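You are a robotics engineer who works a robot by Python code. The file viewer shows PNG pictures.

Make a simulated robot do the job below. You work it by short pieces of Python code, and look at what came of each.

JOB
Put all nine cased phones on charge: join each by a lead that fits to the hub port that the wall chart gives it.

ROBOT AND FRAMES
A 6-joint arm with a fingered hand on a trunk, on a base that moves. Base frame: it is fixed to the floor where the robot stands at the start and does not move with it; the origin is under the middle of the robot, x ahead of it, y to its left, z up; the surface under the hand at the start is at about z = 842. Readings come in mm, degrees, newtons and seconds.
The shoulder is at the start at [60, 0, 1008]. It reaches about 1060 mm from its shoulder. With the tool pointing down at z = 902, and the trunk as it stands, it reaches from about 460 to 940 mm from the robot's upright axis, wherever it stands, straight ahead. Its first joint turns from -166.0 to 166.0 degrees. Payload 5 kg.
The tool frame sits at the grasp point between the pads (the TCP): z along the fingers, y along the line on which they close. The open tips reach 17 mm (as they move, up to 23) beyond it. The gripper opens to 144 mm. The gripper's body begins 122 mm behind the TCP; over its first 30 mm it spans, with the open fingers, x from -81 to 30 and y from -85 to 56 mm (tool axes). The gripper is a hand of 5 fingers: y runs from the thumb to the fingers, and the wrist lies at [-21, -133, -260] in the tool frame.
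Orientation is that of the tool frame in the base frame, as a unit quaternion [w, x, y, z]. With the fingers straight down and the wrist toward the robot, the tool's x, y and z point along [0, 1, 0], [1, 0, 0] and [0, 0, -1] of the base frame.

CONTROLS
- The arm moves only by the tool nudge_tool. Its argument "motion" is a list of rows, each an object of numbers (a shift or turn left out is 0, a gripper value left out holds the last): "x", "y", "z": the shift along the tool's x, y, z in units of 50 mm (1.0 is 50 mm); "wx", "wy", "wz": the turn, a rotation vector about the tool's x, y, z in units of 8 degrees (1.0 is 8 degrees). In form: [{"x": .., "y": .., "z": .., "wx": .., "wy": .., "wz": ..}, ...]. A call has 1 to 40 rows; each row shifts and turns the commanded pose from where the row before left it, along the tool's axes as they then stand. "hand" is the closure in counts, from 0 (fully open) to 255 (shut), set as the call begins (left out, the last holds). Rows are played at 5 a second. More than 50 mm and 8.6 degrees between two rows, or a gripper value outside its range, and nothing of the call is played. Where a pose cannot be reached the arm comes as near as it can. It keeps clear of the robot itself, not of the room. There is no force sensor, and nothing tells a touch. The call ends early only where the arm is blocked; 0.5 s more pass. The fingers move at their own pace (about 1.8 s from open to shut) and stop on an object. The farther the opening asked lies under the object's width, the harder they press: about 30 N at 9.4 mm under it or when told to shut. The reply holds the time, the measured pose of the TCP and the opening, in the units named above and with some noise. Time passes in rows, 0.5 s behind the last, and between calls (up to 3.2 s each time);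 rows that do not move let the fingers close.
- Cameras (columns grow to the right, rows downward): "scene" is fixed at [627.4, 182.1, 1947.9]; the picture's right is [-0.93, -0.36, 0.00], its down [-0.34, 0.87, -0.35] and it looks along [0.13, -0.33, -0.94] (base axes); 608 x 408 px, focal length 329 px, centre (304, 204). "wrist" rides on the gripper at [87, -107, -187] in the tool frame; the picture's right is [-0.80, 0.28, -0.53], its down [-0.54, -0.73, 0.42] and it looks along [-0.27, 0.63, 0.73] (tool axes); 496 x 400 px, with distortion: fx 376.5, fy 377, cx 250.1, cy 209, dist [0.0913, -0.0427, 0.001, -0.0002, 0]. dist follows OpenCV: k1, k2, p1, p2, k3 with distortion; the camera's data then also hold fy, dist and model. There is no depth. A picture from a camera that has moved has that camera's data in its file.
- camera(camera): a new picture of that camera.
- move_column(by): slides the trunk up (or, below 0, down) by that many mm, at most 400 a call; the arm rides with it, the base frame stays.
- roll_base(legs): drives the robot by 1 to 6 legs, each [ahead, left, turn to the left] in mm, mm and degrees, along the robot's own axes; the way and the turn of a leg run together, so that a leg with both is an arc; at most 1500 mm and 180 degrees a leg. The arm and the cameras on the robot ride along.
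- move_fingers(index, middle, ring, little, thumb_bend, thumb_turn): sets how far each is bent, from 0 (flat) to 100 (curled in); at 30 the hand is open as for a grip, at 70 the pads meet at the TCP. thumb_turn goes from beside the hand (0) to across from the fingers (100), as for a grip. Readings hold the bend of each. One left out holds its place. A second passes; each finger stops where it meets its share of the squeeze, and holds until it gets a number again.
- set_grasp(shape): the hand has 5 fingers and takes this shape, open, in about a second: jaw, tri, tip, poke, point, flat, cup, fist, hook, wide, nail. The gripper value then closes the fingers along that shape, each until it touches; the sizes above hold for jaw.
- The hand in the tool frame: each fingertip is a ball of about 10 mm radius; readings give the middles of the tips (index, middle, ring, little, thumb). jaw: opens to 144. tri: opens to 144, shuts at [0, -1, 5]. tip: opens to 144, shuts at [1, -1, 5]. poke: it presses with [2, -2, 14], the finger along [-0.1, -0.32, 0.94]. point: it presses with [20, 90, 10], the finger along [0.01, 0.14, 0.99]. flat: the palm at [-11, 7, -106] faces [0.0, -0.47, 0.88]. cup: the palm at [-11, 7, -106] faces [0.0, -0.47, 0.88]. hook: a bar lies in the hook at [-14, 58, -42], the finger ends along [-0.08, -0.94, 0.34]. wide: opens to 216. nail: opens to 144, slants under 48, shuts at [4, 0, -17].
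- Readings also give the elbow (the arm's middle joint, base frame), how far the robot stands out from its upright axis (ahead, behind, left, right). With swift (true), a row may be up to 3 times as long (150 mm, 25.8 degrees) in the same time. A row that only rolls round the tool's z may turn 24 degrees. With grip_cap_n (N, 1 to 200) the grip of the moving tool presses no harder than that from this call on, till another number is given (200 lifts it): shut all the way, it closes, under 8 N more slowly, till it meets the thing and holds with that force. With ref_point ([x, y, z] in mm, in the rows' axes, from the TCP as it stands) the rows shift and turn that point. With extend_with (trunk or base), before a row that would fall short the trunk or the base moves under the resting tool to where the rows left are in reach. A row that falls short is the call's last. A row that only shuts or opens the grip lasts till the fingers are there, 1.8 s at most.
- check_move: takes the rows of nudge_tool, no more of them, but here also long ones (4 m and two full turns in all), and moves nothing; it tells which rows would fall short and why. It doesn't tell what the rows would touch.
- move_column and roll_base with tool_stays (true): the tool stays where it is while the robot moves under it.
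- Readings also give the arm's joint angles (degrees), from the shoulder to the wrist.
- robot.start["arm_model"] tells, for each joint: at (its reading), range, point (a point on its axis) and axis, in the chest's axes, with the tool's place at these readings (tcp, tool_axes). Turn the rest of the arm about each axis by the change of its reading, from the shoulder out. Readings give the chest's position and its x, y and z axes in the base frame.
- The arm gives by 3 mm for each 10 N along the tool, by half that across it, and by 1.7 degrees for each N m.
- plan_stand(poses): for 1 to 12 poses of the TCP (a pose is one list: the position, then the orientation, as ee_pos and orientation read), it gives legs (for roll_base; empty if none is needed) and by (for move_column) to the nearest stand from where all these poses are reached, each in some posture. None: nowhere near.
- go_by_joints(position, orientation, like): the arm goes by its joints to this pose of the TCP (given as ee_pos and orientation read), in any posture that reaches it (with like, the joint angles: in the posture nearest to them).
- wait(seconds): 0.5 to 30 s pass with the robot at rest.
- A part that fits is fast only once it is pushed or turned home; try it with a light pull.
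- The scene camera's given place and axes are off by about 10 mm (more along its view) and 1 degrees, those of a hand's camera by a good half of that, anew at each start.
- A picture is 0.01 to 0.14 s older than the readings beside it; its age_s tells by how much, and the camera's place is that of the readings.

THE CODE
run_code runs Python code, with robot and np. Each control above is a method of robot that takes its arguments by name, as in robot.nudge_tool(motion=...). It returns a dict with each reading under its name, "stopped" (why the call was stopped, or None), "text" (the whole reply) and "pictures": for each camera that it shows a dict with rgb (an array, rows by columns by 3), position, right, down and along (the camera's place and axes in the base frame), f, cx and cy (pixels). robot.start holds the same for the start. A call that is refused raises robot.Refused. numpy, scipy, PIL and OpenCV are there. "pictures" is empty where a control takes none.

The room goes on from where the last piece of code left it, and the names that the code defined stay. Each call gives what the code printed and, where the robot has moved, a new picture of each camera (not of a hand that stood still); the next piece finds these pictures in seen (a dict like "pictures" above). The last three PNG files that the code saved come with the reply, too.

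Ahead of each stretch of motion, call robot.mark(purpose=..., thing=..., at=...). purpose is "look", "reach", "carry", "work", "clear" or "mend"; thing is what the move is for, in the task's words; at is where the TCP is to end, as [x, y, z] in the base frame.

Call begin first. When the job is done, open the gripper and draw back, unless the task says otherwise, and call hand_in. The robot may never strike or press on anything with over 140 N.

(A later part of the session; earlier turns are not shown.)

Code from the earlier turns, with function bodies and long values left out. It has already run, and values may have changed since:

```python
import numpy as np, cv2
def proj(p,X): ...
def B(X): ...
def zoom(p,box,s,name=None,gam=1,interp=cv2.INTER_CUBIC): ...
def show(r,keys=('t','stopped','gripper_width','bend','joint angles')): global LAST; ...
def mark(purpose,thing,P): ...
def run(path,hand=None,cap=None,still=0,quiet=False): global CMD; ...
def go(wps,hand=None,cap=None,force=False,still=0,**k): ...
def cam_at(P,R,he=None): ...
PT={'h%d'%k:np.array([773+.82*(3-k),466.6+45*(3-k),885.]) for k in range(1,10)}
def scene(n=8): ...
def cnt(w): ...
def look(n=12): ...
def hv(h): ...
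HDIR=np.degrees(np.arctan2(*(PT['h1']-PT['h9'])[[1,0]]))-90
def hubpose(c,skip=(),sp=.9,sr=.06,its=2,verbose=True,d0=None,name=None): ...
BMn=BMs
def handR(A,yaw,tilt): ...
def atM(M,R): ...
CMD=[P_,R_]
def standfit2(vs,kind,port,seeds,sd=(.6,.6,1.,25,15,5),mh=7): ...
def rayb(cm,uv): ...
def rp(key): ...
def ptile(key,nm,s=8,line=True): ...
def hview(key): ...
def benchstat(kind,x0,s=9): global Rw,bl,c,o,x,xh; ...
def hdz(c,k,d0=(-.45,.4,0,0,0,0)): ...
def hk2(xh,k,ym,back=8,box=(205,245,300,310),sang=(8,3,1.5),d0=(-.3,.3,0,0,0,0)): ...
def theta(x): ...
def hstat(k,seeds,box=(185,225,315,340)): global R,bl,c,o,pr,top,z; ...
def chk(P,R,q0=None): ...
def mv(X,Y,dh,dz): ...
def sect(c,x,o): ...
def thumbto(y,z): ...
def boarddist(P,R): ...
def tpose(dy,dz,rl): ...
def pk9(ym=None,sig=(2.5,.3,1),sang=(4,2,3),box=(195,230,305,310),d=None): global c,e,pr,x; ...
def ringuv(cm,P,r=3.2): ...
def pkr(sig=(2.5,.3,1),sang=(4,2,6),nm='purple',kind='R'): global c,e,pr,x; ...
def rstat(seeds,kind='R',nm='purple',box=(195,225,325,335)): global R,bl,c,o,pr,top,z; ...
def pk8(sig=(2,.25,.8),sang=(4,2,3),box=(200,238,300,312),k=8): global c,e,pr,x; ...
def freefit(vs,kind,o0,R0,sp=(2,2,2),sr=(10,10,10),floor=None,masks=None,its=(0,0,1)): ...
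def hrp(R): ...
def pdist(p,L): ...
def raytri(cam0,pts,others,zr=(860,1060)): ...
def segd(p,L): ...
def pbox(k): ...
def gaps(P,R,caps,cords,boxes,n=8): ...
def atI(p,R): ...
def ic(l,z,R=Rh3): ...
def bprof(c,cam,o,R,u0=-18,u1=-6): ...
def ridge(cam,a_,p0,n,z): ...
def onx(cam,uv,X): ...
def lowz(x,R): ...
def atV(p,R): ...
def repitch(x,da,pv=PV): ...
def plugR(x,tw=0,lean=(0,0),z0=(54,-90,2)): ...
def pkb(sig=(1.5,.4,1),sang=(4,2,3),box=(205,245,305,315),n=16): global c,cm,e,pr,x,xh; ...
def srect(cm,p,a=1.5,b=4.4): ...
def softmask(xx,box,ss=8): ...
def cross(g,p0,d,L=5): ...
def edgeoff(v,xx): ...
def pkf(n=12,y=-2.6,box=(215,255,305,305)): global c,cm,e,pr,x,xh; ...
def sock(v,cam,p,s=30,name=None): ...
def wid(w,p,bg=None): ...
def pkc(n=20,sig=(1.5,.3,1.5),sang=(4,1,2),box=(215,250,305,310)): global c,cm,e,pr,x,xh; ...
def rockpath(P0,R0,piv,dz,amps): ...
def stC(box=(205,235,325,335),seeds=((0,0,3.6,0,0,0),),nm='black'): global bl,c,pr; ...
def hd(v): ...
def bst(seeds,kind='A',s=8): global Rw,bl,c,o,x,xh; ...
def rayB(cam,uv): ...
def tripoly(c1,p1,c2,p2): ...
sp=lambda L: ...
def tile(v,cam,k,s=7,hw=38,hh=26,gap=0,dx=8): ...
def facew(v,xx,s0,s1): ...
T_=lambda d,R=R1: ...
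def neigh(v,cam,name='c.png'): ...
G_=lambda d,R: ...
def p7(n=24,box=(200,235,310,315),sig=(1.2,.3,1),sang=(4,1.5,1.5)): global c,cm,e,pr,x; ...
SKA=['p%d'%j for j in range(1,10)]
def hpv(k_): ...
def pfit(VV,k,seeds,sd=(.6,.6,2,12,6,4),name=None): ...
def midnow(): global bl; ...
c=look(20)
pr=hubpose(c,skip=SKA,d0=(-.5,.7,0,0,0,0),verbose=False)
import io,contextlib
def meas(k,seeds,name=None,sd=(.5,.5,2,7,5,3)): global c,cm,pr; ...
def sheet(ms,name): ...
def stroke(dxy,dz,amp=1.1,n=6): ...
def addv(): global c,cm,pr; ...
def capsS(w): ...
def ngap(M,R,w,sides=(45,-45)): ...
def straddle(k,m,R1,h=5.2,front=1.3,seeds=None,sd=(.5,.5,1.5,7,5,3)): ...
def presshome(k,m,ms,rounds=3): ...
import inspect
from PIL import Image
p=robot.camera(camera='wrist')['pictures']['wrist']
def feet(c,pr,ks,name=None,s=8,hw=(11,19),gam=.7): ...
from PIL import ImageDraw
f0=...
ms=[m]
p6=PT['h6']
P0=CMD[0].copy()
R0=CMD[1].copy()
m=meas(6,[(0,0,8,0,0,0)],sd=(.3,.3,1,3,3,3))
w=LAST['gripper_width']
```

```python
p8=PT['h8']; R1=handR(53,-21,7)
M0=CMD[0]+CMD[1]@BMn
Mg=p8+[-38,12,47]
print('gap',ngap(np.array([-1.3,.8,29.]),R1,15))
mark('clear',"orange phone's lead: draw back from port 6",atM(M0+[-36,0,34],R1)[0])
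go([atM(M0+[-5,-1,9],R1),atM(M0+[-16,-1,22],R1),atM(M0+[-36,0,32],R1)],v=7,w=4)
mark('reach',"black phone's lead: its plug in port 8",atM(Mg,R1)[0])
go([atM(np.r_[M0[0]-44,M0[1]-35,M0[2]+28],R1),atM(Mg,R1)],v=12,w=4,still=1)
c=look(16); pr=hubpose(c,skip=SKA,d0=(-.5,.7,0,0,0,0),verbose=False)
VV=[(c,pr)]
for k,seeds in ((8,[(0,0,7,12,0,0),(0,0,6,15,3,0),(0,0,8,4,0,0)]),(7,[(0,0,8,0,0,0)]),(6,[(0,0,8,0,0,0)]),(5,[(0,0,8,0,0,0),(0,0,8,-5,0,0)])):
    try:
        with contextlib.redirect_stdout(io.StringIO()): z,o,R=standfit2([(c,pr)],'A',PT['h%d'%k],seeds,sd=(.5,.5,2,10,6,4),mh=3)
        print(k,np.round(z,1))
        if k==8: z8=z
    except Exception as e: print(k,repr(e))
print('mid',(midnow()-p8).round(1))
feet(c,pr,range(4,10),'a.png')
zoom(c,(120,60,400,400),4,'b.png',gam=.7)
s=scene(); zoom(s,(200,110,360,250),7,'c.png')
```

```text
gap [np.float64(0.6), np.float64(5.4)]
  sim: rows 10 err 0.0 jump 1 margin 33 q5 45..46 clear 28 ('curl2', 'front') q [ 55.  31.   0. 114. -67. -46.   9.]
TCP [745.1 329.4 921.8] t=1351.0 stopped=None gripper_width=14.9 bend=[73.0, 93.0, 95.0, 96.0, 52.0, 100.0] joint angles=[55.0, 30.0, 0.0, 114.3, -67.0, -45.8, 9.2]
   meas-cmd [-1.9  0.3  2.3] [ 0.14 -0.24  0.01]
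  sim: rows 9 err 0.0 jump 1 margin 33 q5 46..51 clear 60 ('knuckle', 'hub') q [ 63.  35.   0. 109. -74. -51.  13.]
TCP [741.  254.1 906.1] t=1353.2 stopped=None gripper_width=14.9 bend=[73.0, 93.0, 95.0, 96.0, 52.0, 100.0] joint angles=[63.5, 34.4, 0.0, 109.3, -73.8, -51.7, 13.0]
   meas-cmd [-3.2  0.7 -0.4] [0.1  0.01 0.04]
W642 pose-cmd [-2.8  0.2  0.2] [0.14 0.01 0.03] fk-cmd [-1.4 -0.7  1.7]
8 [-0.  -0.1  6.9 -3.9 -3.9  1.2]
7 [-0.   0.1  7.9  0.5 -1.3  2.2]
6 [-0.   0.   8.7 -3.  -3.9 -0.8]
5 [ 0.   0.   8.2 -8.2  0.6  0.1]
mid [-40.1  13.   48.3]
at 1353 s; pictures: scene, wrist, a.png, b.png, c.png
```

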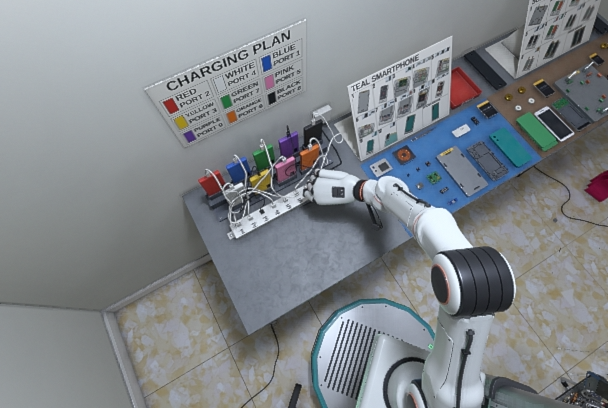

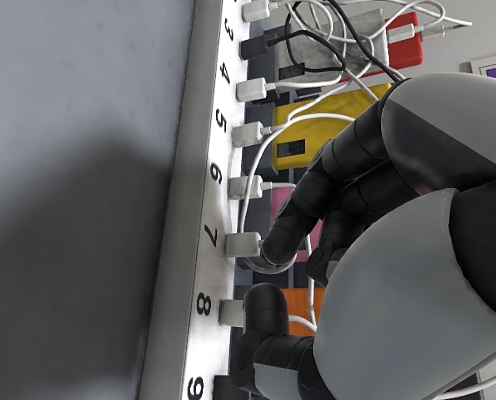

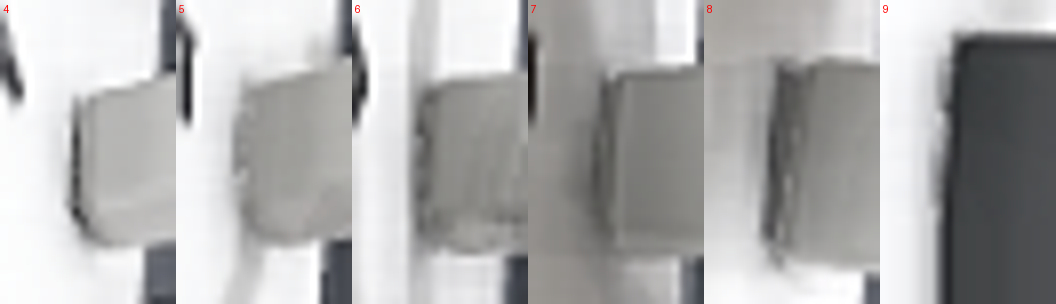

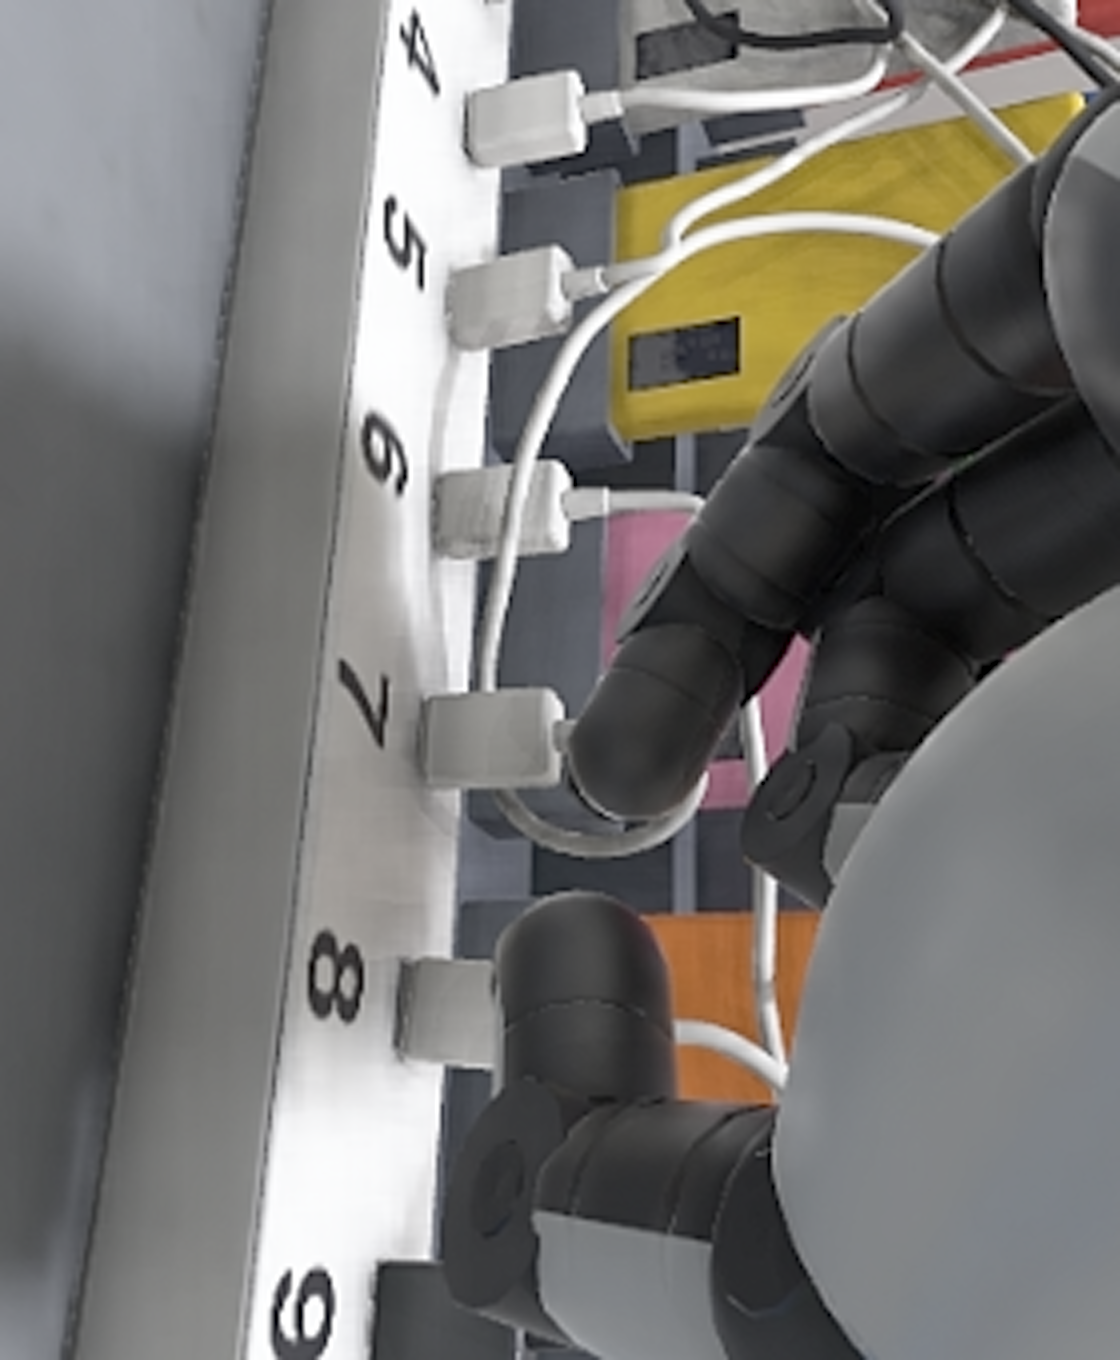

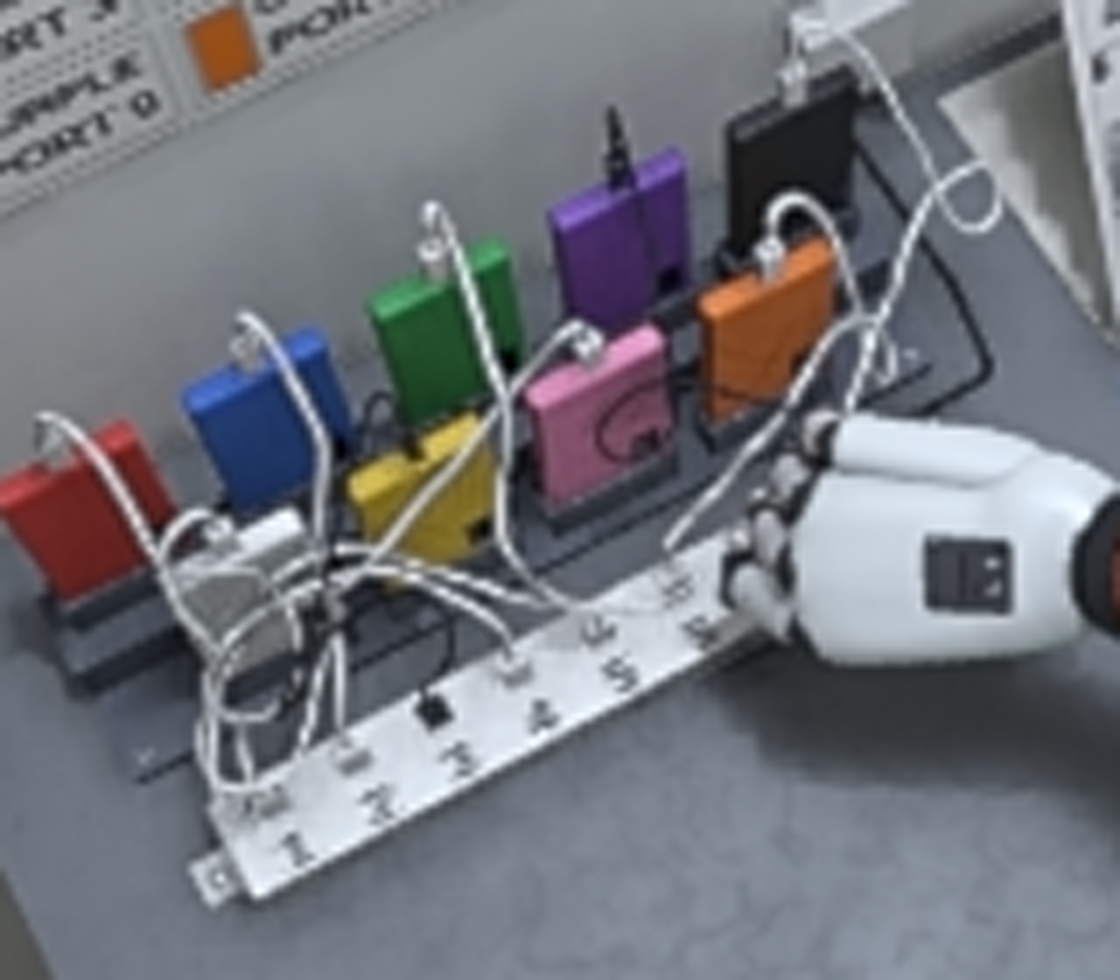

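```python
R1=handR(54,-22,9)
print('gap',ngap(np.array([0.,.8,29.5]),R1,15))
Mg=p8+[-18,6.5,36]
mark('reach',"black phone's lead: its plug in port 8",atM(Mg,R1)[0])
go([atM(Mg,R1)],v=6,w=3,still=1)
m=meas(8,[(0,0,7,12,0,0),(0,0,6,15,3,0),(0,0,8,4,0,0),(0,0,7,0,0,0)],sd=(.5,.5,2,10,6,4))
addv()
try:
    r_=pfit(VV,8,[(0,0,7,12,0,0),(0,0,6,15,3,0),(0,0,8,4,0,0)],name='c.png'); print(r_)
except Exception as e: print(repr(e))
feet(c,pr,range(4,10),'a.png')
zoom(c,(190,170,350,400),6,'b.png',gam=.65)
```

```text
gap [np.float64(3.4), np.float64(4.6)]
  sim: rows 6 err 0.0 jump 1 margin 38 q5 52..53 clear 46 ('curl2', 'front') q [ 64.  39.   0. 104. -73. -53.  16.]
TCP [762.2 246.8 897. ] t=1354.9 stopped=None gripper_width=14.9 bend=[73.0, 93.0, 95.0, 96.0, 52.0, 100.0] joint angles=[63.6, 38.3, 0.0, 104.6, -73.7, -52.8, 15.9]
   meas-cmd [-2.  -1.3  1.6] [-0.22  0.02  0.23]
W643 pose-cmd [-1.3 -1.7  1.8] [-0.16 -0.04  0.13] fk-cmd [-0.9 -1.1  3.2]
 plug 8 [ 0.1 -0.1  5.6 -2.5 -5.1  1.9] top [-1.3 -3.  26.7] mid [-19.4   7.5  38.7] lag [-2.  -0.6  2.5] rot [-0.09 -0.04  0.11] w 14.9
W644 pose-cmd [-1.3 -1.7  1.8] [-0.16 -0.04  0.13] fk-cmd [-0.9 -1.1  3.2]
[(49.1, [0.1, 0.1, 6.0, 0.2, -4.7, 1.1]), (47.8, [0.1, -0.3, 6.0, 0.3, -3.6, 0.5]), (46.2, [0.0, 0.0, 6.2, 2.3, -4.1, 1.2])]
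plug 8 [ 0.1  0.1  6.   0.2 -4.7  1.1] top [ 0.2 -2.6 26.4] tip [ 0.1  0.1 -6. ]
(array([769.15, 242.81, 873.73]), array([[-0.  , -0.  ,  1.  ],
       [ 0.08,  1.  ,  0.  ],
       [-1.  ,  0.08, -0.  ]]), array([769.23, 240.91, 896.95]))
at 1355 s; pictures: scene, wrist, c.png, a.png, b.png
```

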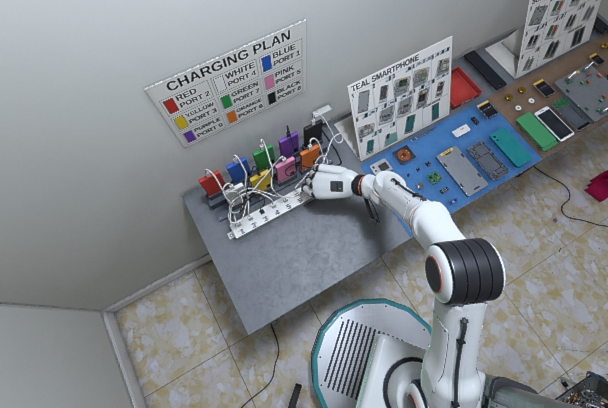

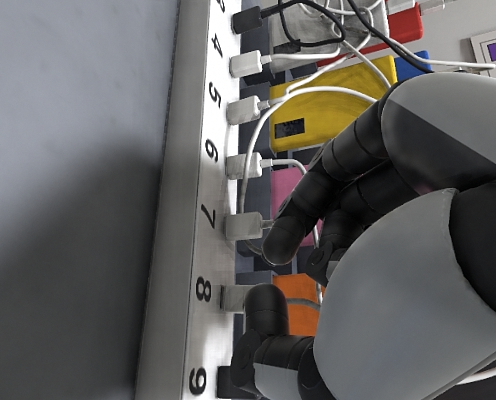

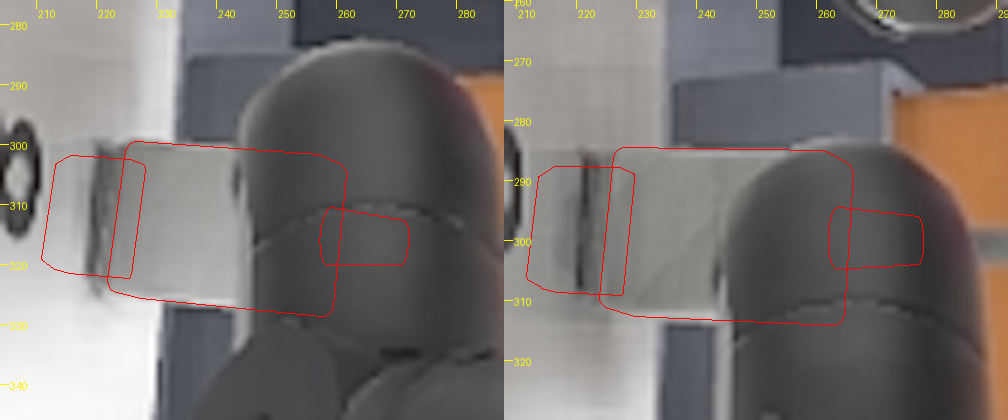

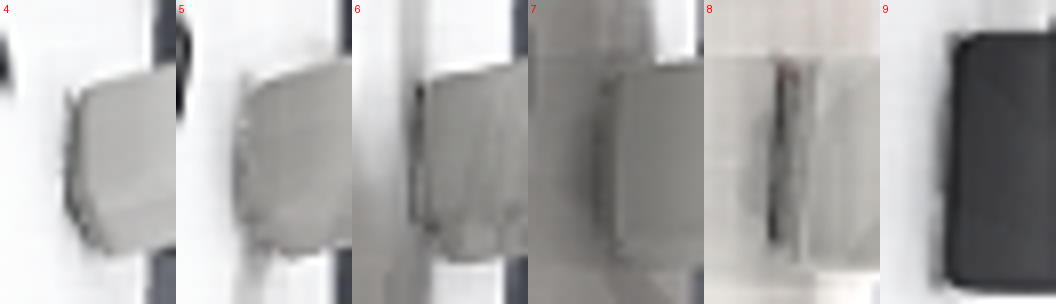

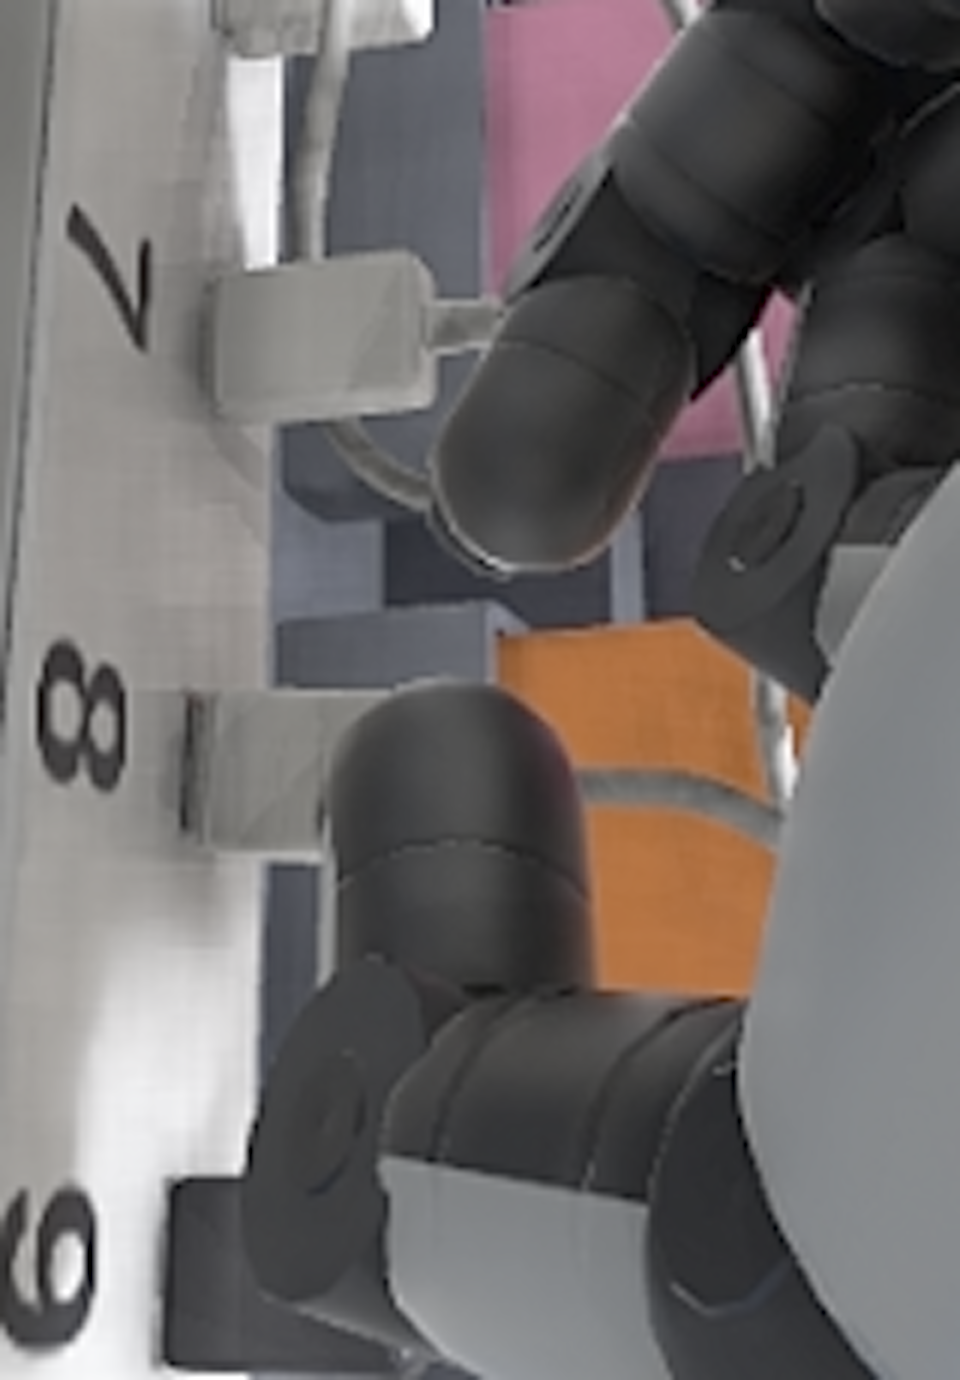

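```python
M0=CMD[0]+CMD[1]@BMn
mid=m['mid']
mark('reach',"black phone's lead: its plug in port 8",atM(p8+[-1.1,-2,31.6],R1)[0])
go([atM(M0+np.array([-10,1.5,36.5])-mid,R1),atM(M0+np.array([-2.5,-1.6,33.2])-mid,R1)],v=4,w=3,still=1,force=True)
m=meas(8,[(0,0,6,0,-4.7,1),(0,0,6,6,-4.7,1)],sd=(.4,.4,1.2,5,4,3)); ms=[m]
m=straddle(8,m,R1,sd=(.4,.4,1.2,5,4,3)); ms.append(m)
sheet(ms,'a.png')
zoom(c,(190,170,350,400),6,'b.png',gam=.65)
```

```text
sim: rows 8 err 0.0 jump 1 margin 43 q5 53..53 clear 29 ('curl2', 'front') q [ 64.  42.   0. 100. -75. -53.  18.]
TCP [779.2 239.8 891.1] t=1356.8 stopped=None gripper_width=13.7 bend=[73.0, 93.0, 95.0, 96.0, 52.0, 100.0] joint angles=[63.7, 41.0, 0.0, 100.6, -75.2, -53.1, 17.8]
   meas-cmd [-1.9  0.8  1.2] [-0.03 -0.08  0.41]
W645 pose-cmd [-2.2  0.6  1.3] [-0.04 -0.06  0.44] fk-cmd [-1.8  0.6  3.2]
 plug 8 [-0.  -0.1  6.7 -1.4 -4.6  1.7] top [-0.8 -2.7 25.7] mid [-2.8 -0.3 33.1] lag [-2.5  1.7  2.8] rot [-0.02 -0.06  0.45] w 13.7
  sim: rows 3 err 0.0 jump 1 margin 47 q5 53..53 clear 28 ('curl2', 'front') q [ 64.  42.   0. 100. -75. -53.  18.]
TCP [778.8 237.7 892. ] t=1357.8 stopped=None gripper_width=13.8 bend=[73.0, 93.0, 95.0, 96.0, 52.0, 100.0] joint angles=[63.9, 41.3, 0.0, 100.3, -75.2, -53.3, 17.9]
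   meas-cmd [-2.9  0.8  4.3] [ 0.09 -0.17  0.45]
W646 pose-cmd [-2.7  0.9  4.2] [ 0.07 -0.15  0.47] fk-cmd [-1.9  0.5  4.3]
 plug 8 [-0.  -0.1  6.9 -0.7 -5.   1.3] top [-0.4 -2.9 25.5] mid [-3.5 -2.5 32.3] lag [-3.   1.7  3.9] rot [ 0.11 -0.15  0.44] w 13.8
  sim: rows 2 err 0.0 jump 1 margin 47 q5 53..53 clear 26 ('curl2', 'front') q [ 64.  42.   0.  99. -75. -53.  18.]
TCP [781.8 238.4 889.7] t=1358.7 stopped=None gripper_width=14.8 bend=[73.0, 93.0, 95.0, 96.0, 52.0, 100.0] joint angles=[63.9, 41.7, 0.0, 99.9, -75.1, -53.4, 17.9]
   meas-cmd [-1.6  1.6  3.6] [ 0.09 -0.17  0.45]
W647 pose-cmd [-2.5  1.3  3.6] [ 0.14 -0.16  0.43] fk-cmd [-1.9  0.2  4.4]
 plug 8 [-0.  -0.1  6.8 -0.3 -5.1  1.4] top [-0.2 -3.  25.6] mid [-2.1 -2.9 31. ] lag [-3.4  1.4  4.2] rot [ 0.17 -0.16  0.42] w 14.8
at 1359 s; pictures: scene, wrist, a.png, b.png
```

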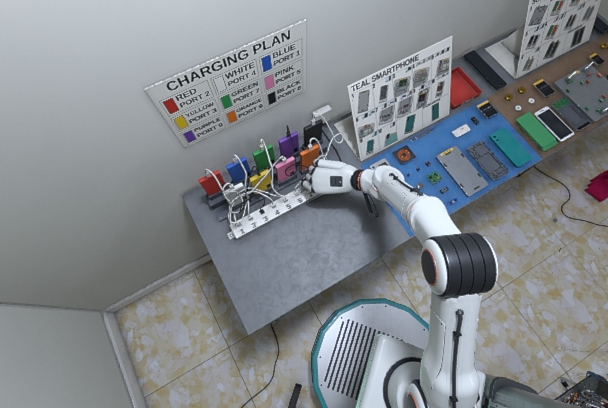

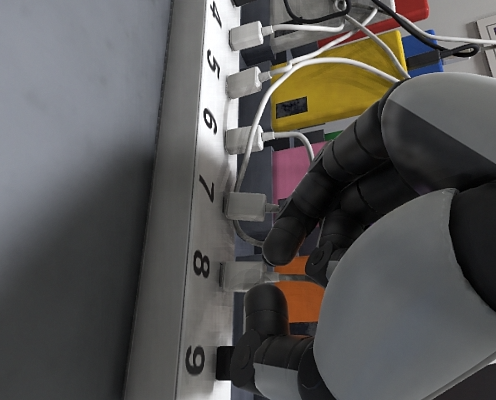

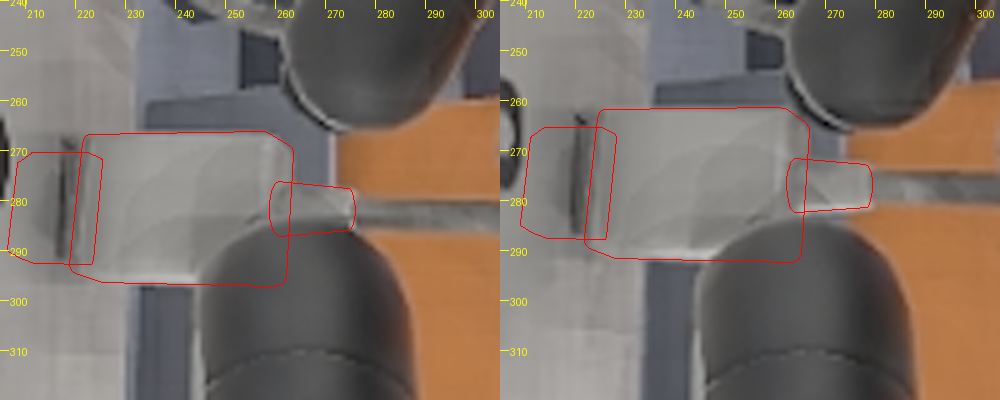

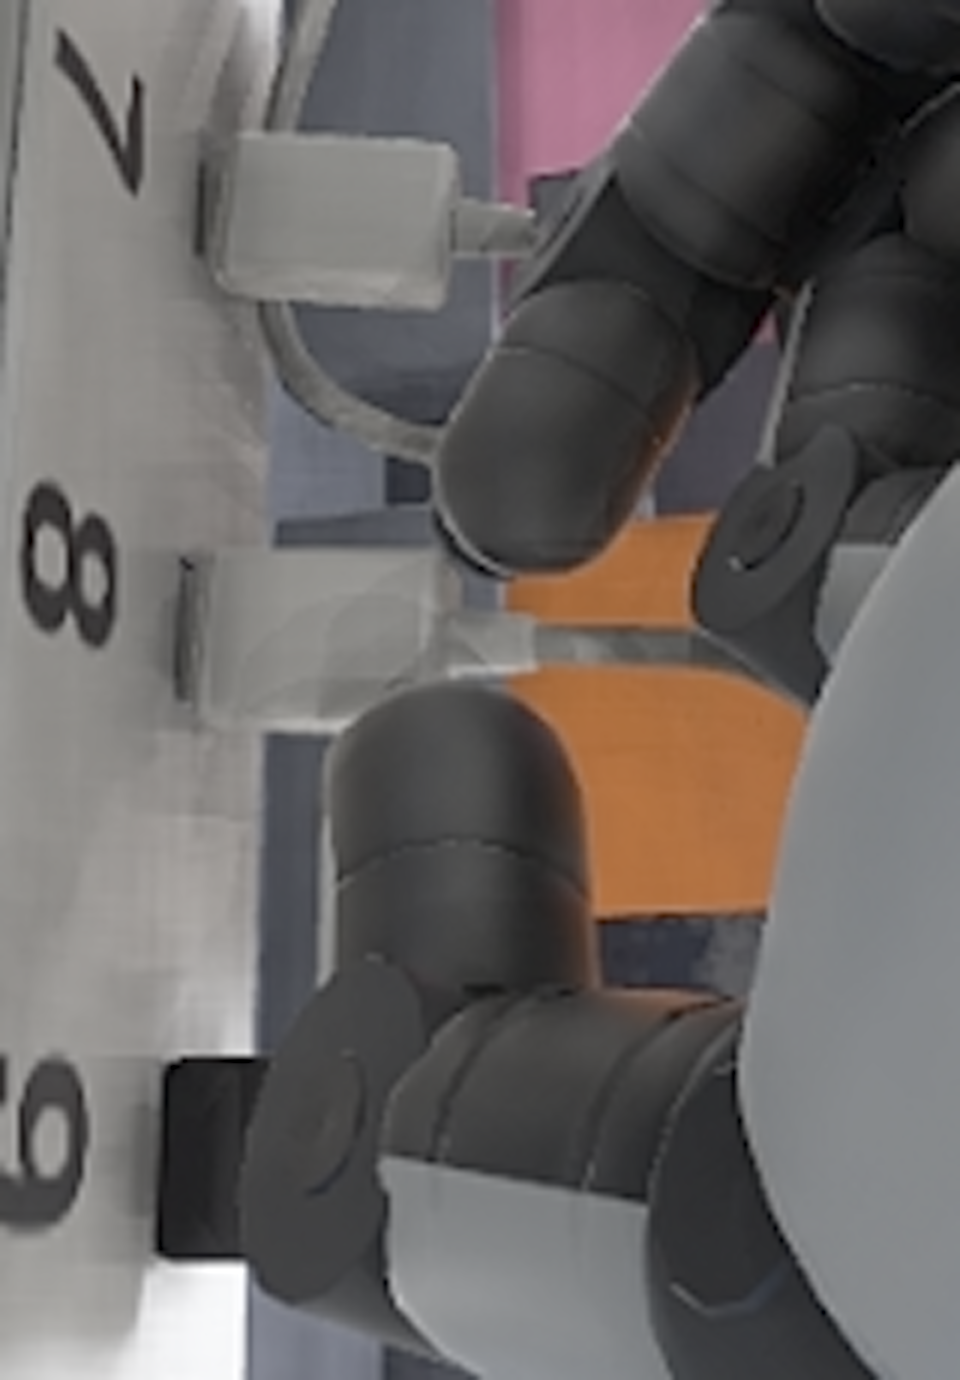

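```python
def qfit(k,seeds=((0,0,8,0,0,0),(0,0,6,10,-5,0),(0,0,8,-6,0,0)),sd=(.4,.4,2,9,7,4)):
    with contextlib.redirect_stdout(io.StringIO()): z,o,R=standfit2([(c,pr)],'A',PT['h%d'%k],list(seeds),sd=sd,mh=3)
    print('   (plug',k,np.round(z,1),')'); return np.array(z)
qfit(7)
for yaw,tilt in((-22,9),(-19,12),(-21,12),(-18,14)): print(yaw,tilt,ngap(np.array([-1.,0,29]),handR(54,yaw,tilt),11))
R2=handR(54,-19.5,12.5)
M0=CMD[0]+CMD[1]@BMn
mark('work',"black phone's lead: press its plug home in port 8",atM(p8+[0,0,28.3],R2)[0])
go([atM(M0+[0,.3,1.2],R2)],v=3,w=2,still=1,force=True)
m=meas(8,[tuple(m['z'])],sd=(.4,.4,1.2,5,4,3)); ms=[m]; qfit(7)
tgt=m['top']+[-1.3,.8,5.0]
if np.abs(tgt-m['mid']).max()>1.3:
    M0=CMD[0]+CMD[1]@BMn; go([atM(M0+np.clip(tgt-m['mid'],-2.5,2.5),R2)],v=3,w=2,force=True)
run([],hand=255,cap=13,still=3)
m=meas(8,[tuple(m['z'])],sd=(.4,.4,1.2,5,4,3)); ms.append(m); z7=qfit(7)
if 5<LAST['gripper_width']<13.5:
    m=presshome(8,m,ms,rounds=2); z7=qfit(7)
sheet(ms,'a.png')
feet(c,pr,range(4,10),'c.png')
zoom(c,(190,170,350,400),6,'b.png',gam=.65)
```

```text
(plug 7 [-0.   0.1  7.2  8.6 -7.9 -3.4] )
-22 9 [np.float64(2.7), np.float64(5.1)]
-19 12 [np.float64(3.2), np.float64(2.8)]
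-21 12 [np.float64(4.0), np.float64(3.9)]
-18 14 [np.float64(4.2), np.float64(1.7)]
  sim: rows 5 err 0.0 jump 2 margin 48 q5 54..59 clear 27 ('curl2', 'front') q [ 65.  44.   0.  97. -74. -59.  20.]
TCP [781.3 239.  889.6] t=1359.9 stopped=None gripper_width=14.1 bend=[73.0, 93.0, 95.0, 96.0, 52.0, 100.0] joint angles=[65.4, 43.8, 0.0, 97.9, -74.2, -59.5, 19.9]
   meas-cmd [-2.4  0.6  2.1] [ 0.16 -0.28  0.17]
W648 pose-cmd [-2.6  0.5  2.2] [ 0.19 -0.24  0.14] fk-cmd [-1.3  0.7  3.4]
 plug 8 [-0.   0.   6.5 -1.3 -4.8  2.4] top [-0.7 -2.7 25.9] mid [-1.2 -3.1 31.3] lag [-2.9  0.5  3. ] rot [ 0.19 -0.23  0.12] w 14.1
   (plug 7 [-0.1  0.2  6.7  7.2 -9.4  4.2] )
TCP [781.6 238.7 890.2] t=1361.4 stopped=None gripper_width=8.7 bend=[74.0, 98.0, 100.0, 100.0, 53.0, 100.0] joint angles=[65.5, 43.8, 0.0, 97.9, -74.2, -59.6, 20.0]
   meas-cmd [-2.1  0.3  2.7] [ 0.16 -0.28  0.17]
W649 pose-cmd [-2.3  0.4  2.9] [ 0.23 -0.26  0.15] fk-cmd [-1.6 -0.   3.5]
 plug 8 [ 0.  -0.   6.8 -2.  -1.6  1.2] top [-1.1 -0.9 25.7] mid [ 0.  -2.  31.9] lag [-2.2  1.1  3.6] rot [ 0.25 -0.26  0.13] w 8.7
   (plug 7 [ 0.   0.1  7.  17.  -5.   3.6] )
TCP [784.1 240.  889.4] t=1362.6 gripper_width=9.1
   meas-cmd [-0.8  0.8  6.7] [ 0.27 -0.27  0.21]
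W650 pose-cmd [-1.  -0.1  7.2] [ 0.27 -0.29  0.19] fk-cmd [-1.  -0.8  7.9]
 plug 8 [-0.   0.1  6.8 -0.4 -1.5  0.5] top [-0.2 -0.8 25.7] mid [ 1.7 -1.5 31.3] lag [-2.1  0.3  7.8] rot [ 0.23 -0.28  0.22] w 9.1
  depth by fingers 6.8
TCP [782.8 240.4 889.3] t=1364.1 gripper_width=9.0
   meas-cmd [-2.2  0.6 11.6] [ 0.01 -0.43 -0.04]
W651 pose-cmd [-2.1  0.1 11.6] [ 0.05 -0.46  0.04] fk-cmd [-0.7 -0.6 11.1]
 plug 8 [ 0.  -0.1  8.   0.   0.3  1.6] top [ 0.   0.1 24.5] mid [ 0.5 -1.4 31.3] lag [-2.7 -0.1 12.1] rot [ 0.08 -0.46  0.03] w 9.0
  depth by fingers 6.9
TCP [782.7 240.5 889. ] t=1365.6 gripper_width=9.1
   meas-cmd [-2.3  0.7 12.8] [ 0.01 -0.43 -0.04]
W652 pose-cmd [-2.2  0.3 12.8] [ 0.03 -0.46  0.  ] fk-cmd [ 0.1 -0.3 12.5]
 plug 8 [ 0.  -0.1  6.8 -0.6  0.3  1.4] top [-0.3  0.1 25.7] mid [ 1.1 -1.  30.9] lag [-2.6  0.1 13.2] rot [ 0.06 -0.46 -0.02] w 9.1
   (plug 7 [ 0.   0.1  6.8 17.  -5.6  3.6] )
at 1366 s; pictures: scene, wrist, a.png, c.png, b.png
```

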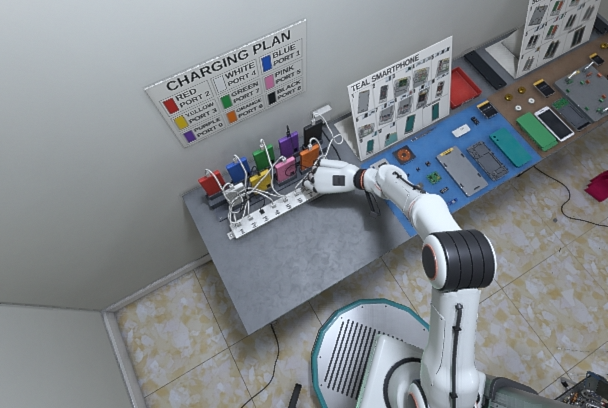

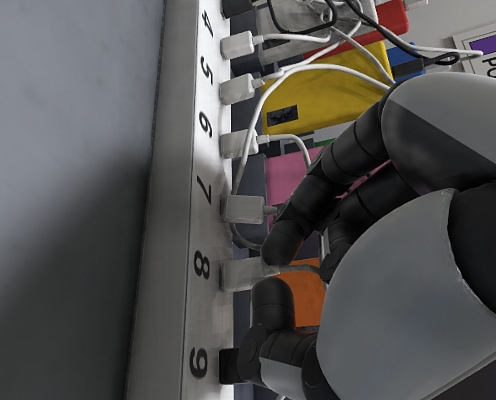

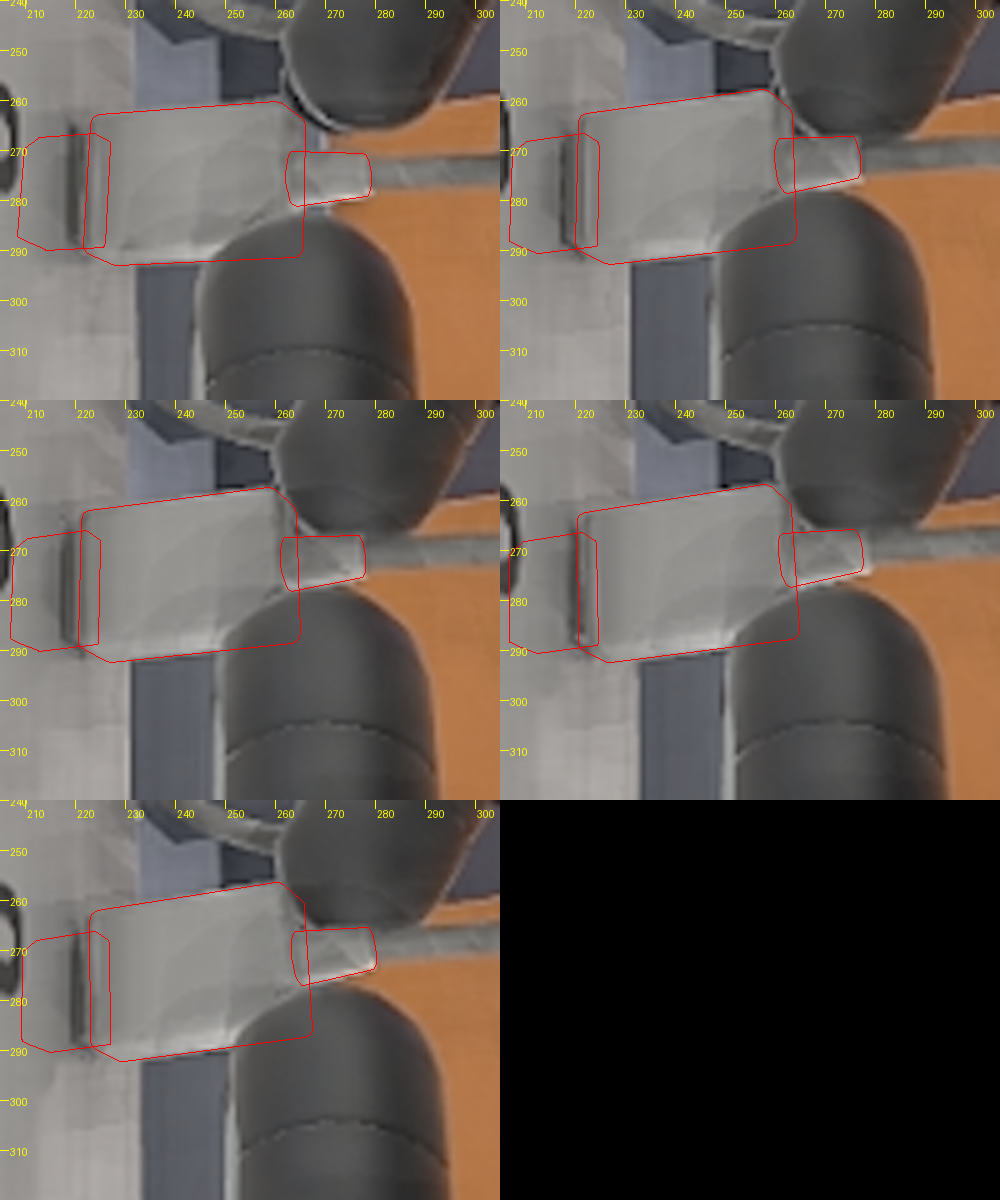

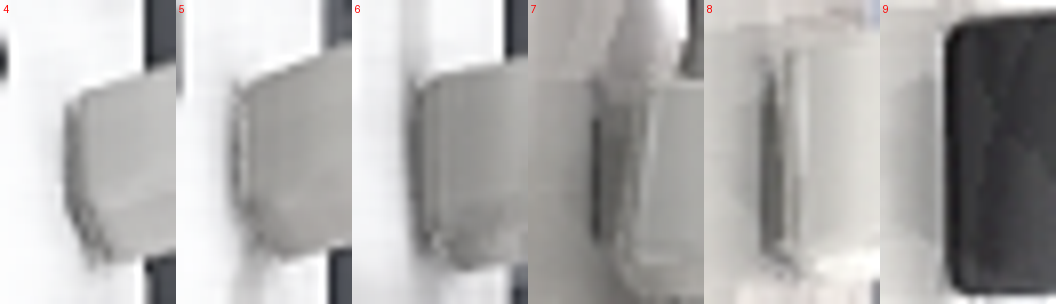

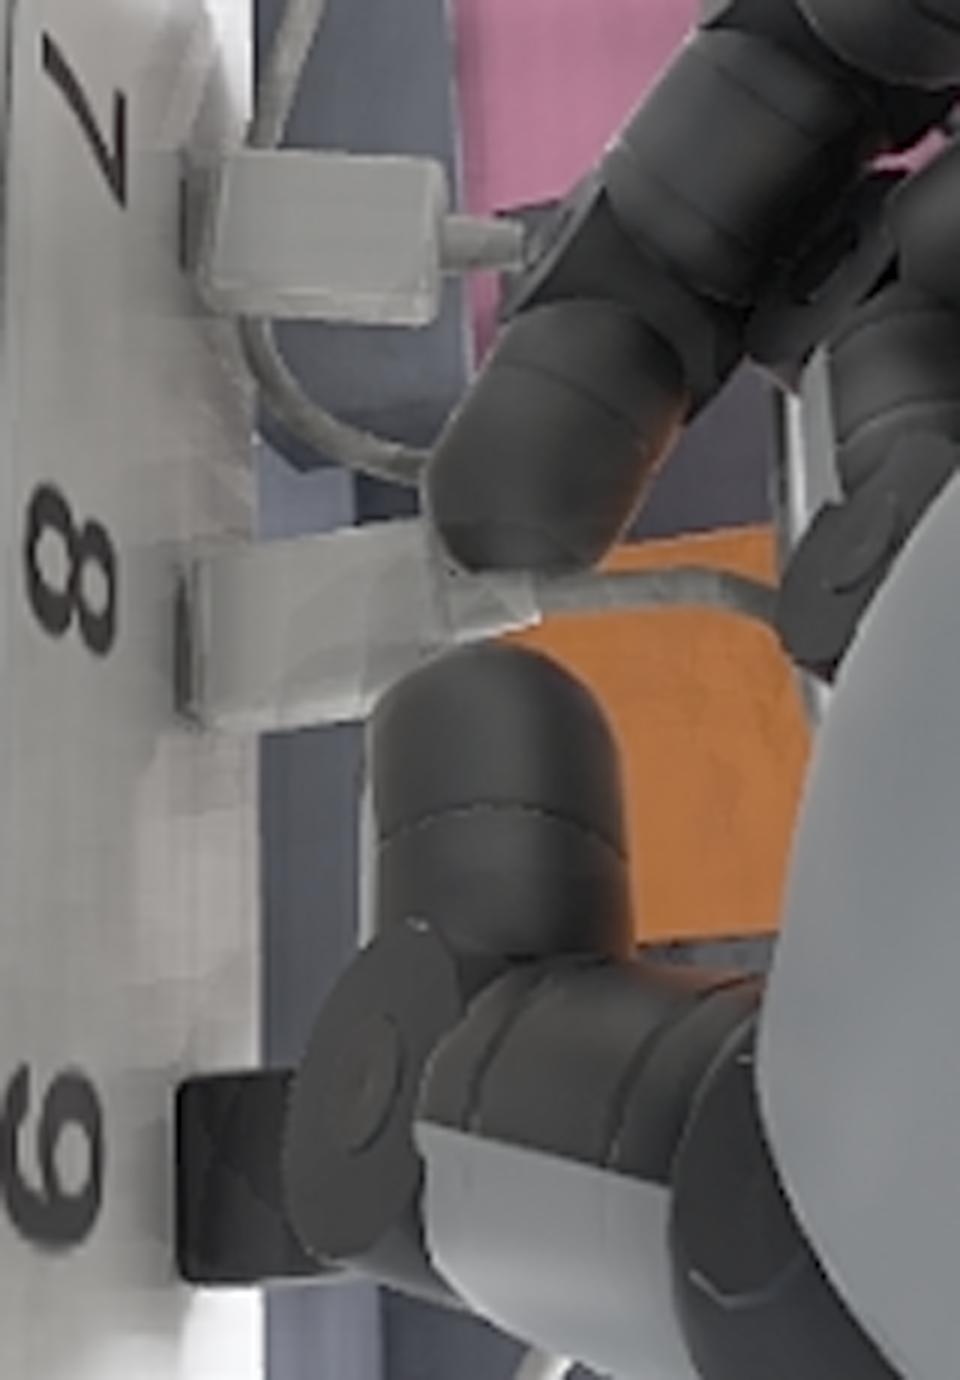

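```python
import cv2
def rect(c,pr,k,x=-4.15,s=14,zr=(-4,9),yr=11):
    cm=cam_at(*pr); p=PT['h%d'%k]
    ys=np.arange(yr,-yr,-1/s); zs=np.arange(zr[1],zr[0],-1/s)
    Y,Z=np.meshgrid(ys,zs); P=np.c_[np.full(Y.size,x),Y.ravel(),Z.ravel()]+p
    b0=B(np.zeros(3)); Mx=np.array([B(e)-b0 for e in np.eye(3)])
    q=np.asarray(proj(cm,P@Mx+b0))[:,:2].astype('float32')
    a=cv2.remap(np.asarray(c['rgb'],'float32'),q[:,0].reshape(Y.shape),q[:,1].reshape(Y.shape),cv2.INTER_CUBIC)
    lo,hi=np.percentile(a,.5)*.7,np.percentile(a,99.5); a=((a-lo)/max(1,hi-lo)).clip(0,1)*255
    im=Image.fromarray(a.astype('uint8')); d=ImageDraw.Draw(im)
    for z in range(0,6): d.line([(0,(zr[1]-z)*s),(14 if z==0 else 7,(zr[1]-z)*s)],fill=(255,0,0)); d.line([(im.width-(14 if z==0 else 7),(zr[1]-z)*s),(im.width,(zr[1]-z)*s)],fill=(255,0,0))
    d.text((3,3),'%d %s'%(k,c['key']),fill=(255,0,0)); return im
def grid(ims,name,n=4):
    w,h=ims[0].size; o=Image.new('RGB',(w*n+4*n,(h+4)*((len(ims)+n-1)//n)))
    for i,im in enumerate(ims): o.paste(im,((w+4)*(i%n),(h+4)*(i//n)))
    o.save(name)
rs=[]
try:
    for key,k in (('W640',6),('W641',6),('W641',7),('W648',8)):
        cc,pp=hpv(key); rs.append(rect(cc,pp,k))
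except Exception as e: print('old views',repr(e))
try: rs.append(rect(c,pr,8))
except Exception as e: print('rect',repr(e))
mark('work',"black phone's lead: press its plug home in port 8",CMD[0]+[0,0,-1.5])
ms=[m]
for dxy,dz in (([-.3,-1.2],.8),([0,0],.8)):
    P0=CMD[0].copy(); R0=CMD[1].copy(); out=[]
    for i,(a,b) in enumerate(((0,-2),(-2,-1),(-2,1),(0,1.6),(2,.5),(1.5,-1.5),(0,0))):
        f=(i+1)/7; out.append((P0+np.r_[np.array(dxy)*f+[a,b],-dz*f],R0))
    run(out,still=1,quiet=True)
    m=meas(8,[(0,0,8,0,0,0),(0,0,7,0,0,0),(0,0,9,0,0,0)],sd=(.3,.3,1.2,2.5,3,3)); ms.append(m)
    try: rs.append(rect(c,pr,8))
    except Exception: pass
    if not 6<LAST['gripper_width']<13 or m['lag'][2]>14.5: break
qfit(7)
sheet(ms,'a.png')
try:
    rs+= [rect(c,pr,k) for k in (9,7,6,5,4)]; grid(rs,'c.png')
except Exception as e: print(repr(e))
zoom(c,(190,170,350,400),5,'b.png',gam=.65)
```

```text
old views ValueError('Expected `rot_vec` to have shape (3,) or (N, 3), got (0,)')
TCP [783.2 240.3 888.8] t=1367.5 gripper_width=9.0
   meas-cmd [-1.5  1.8 13.4] [ 0.24 -0.51  0.04]
W653 pose-cmd [-1.2  1.1 13.2] [ 0.2  -0.54  0.07] fk-cmd [ 0.4 -1.  12.6]
 plug 8 [-0.   0.   7.3 -0.2 -0.6  1.8] top [-0.1 -0.3 25.2] mid [ 1.9 -1.8 30.8] lag [-1.6  0.3 13.5] rot [ 0.17 -0.53  0.08] w 9.0
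TCP [783.  240.2 888.6] t=1369.2 gripper_width=9.1
   meas-cmd [-1.7  1.6 14. ] [ 0.1  -0.54  0.09]
W654 pose-cmd [-1.5  1.  13.8] [ 0.11 -0.57  0.09] fk-cmd [ 0.5 -1.1 13.5]
 plug 8 [-0.   0.   7.6 -0.5 -0.9  1.5] top [-0.3 -0.5 24.9] mid [ 1.7 -1.7 30.4] lag [-1.7  0.2 14.1] rot [ 0.12 -0.57  0.08] w 9.1
   (plug 7 [ 0.1  0.   6.6 16.5 -6.9  4.2] )
at 1369 s; pictures: scene, wrist, a.png, c.png, b.png
```

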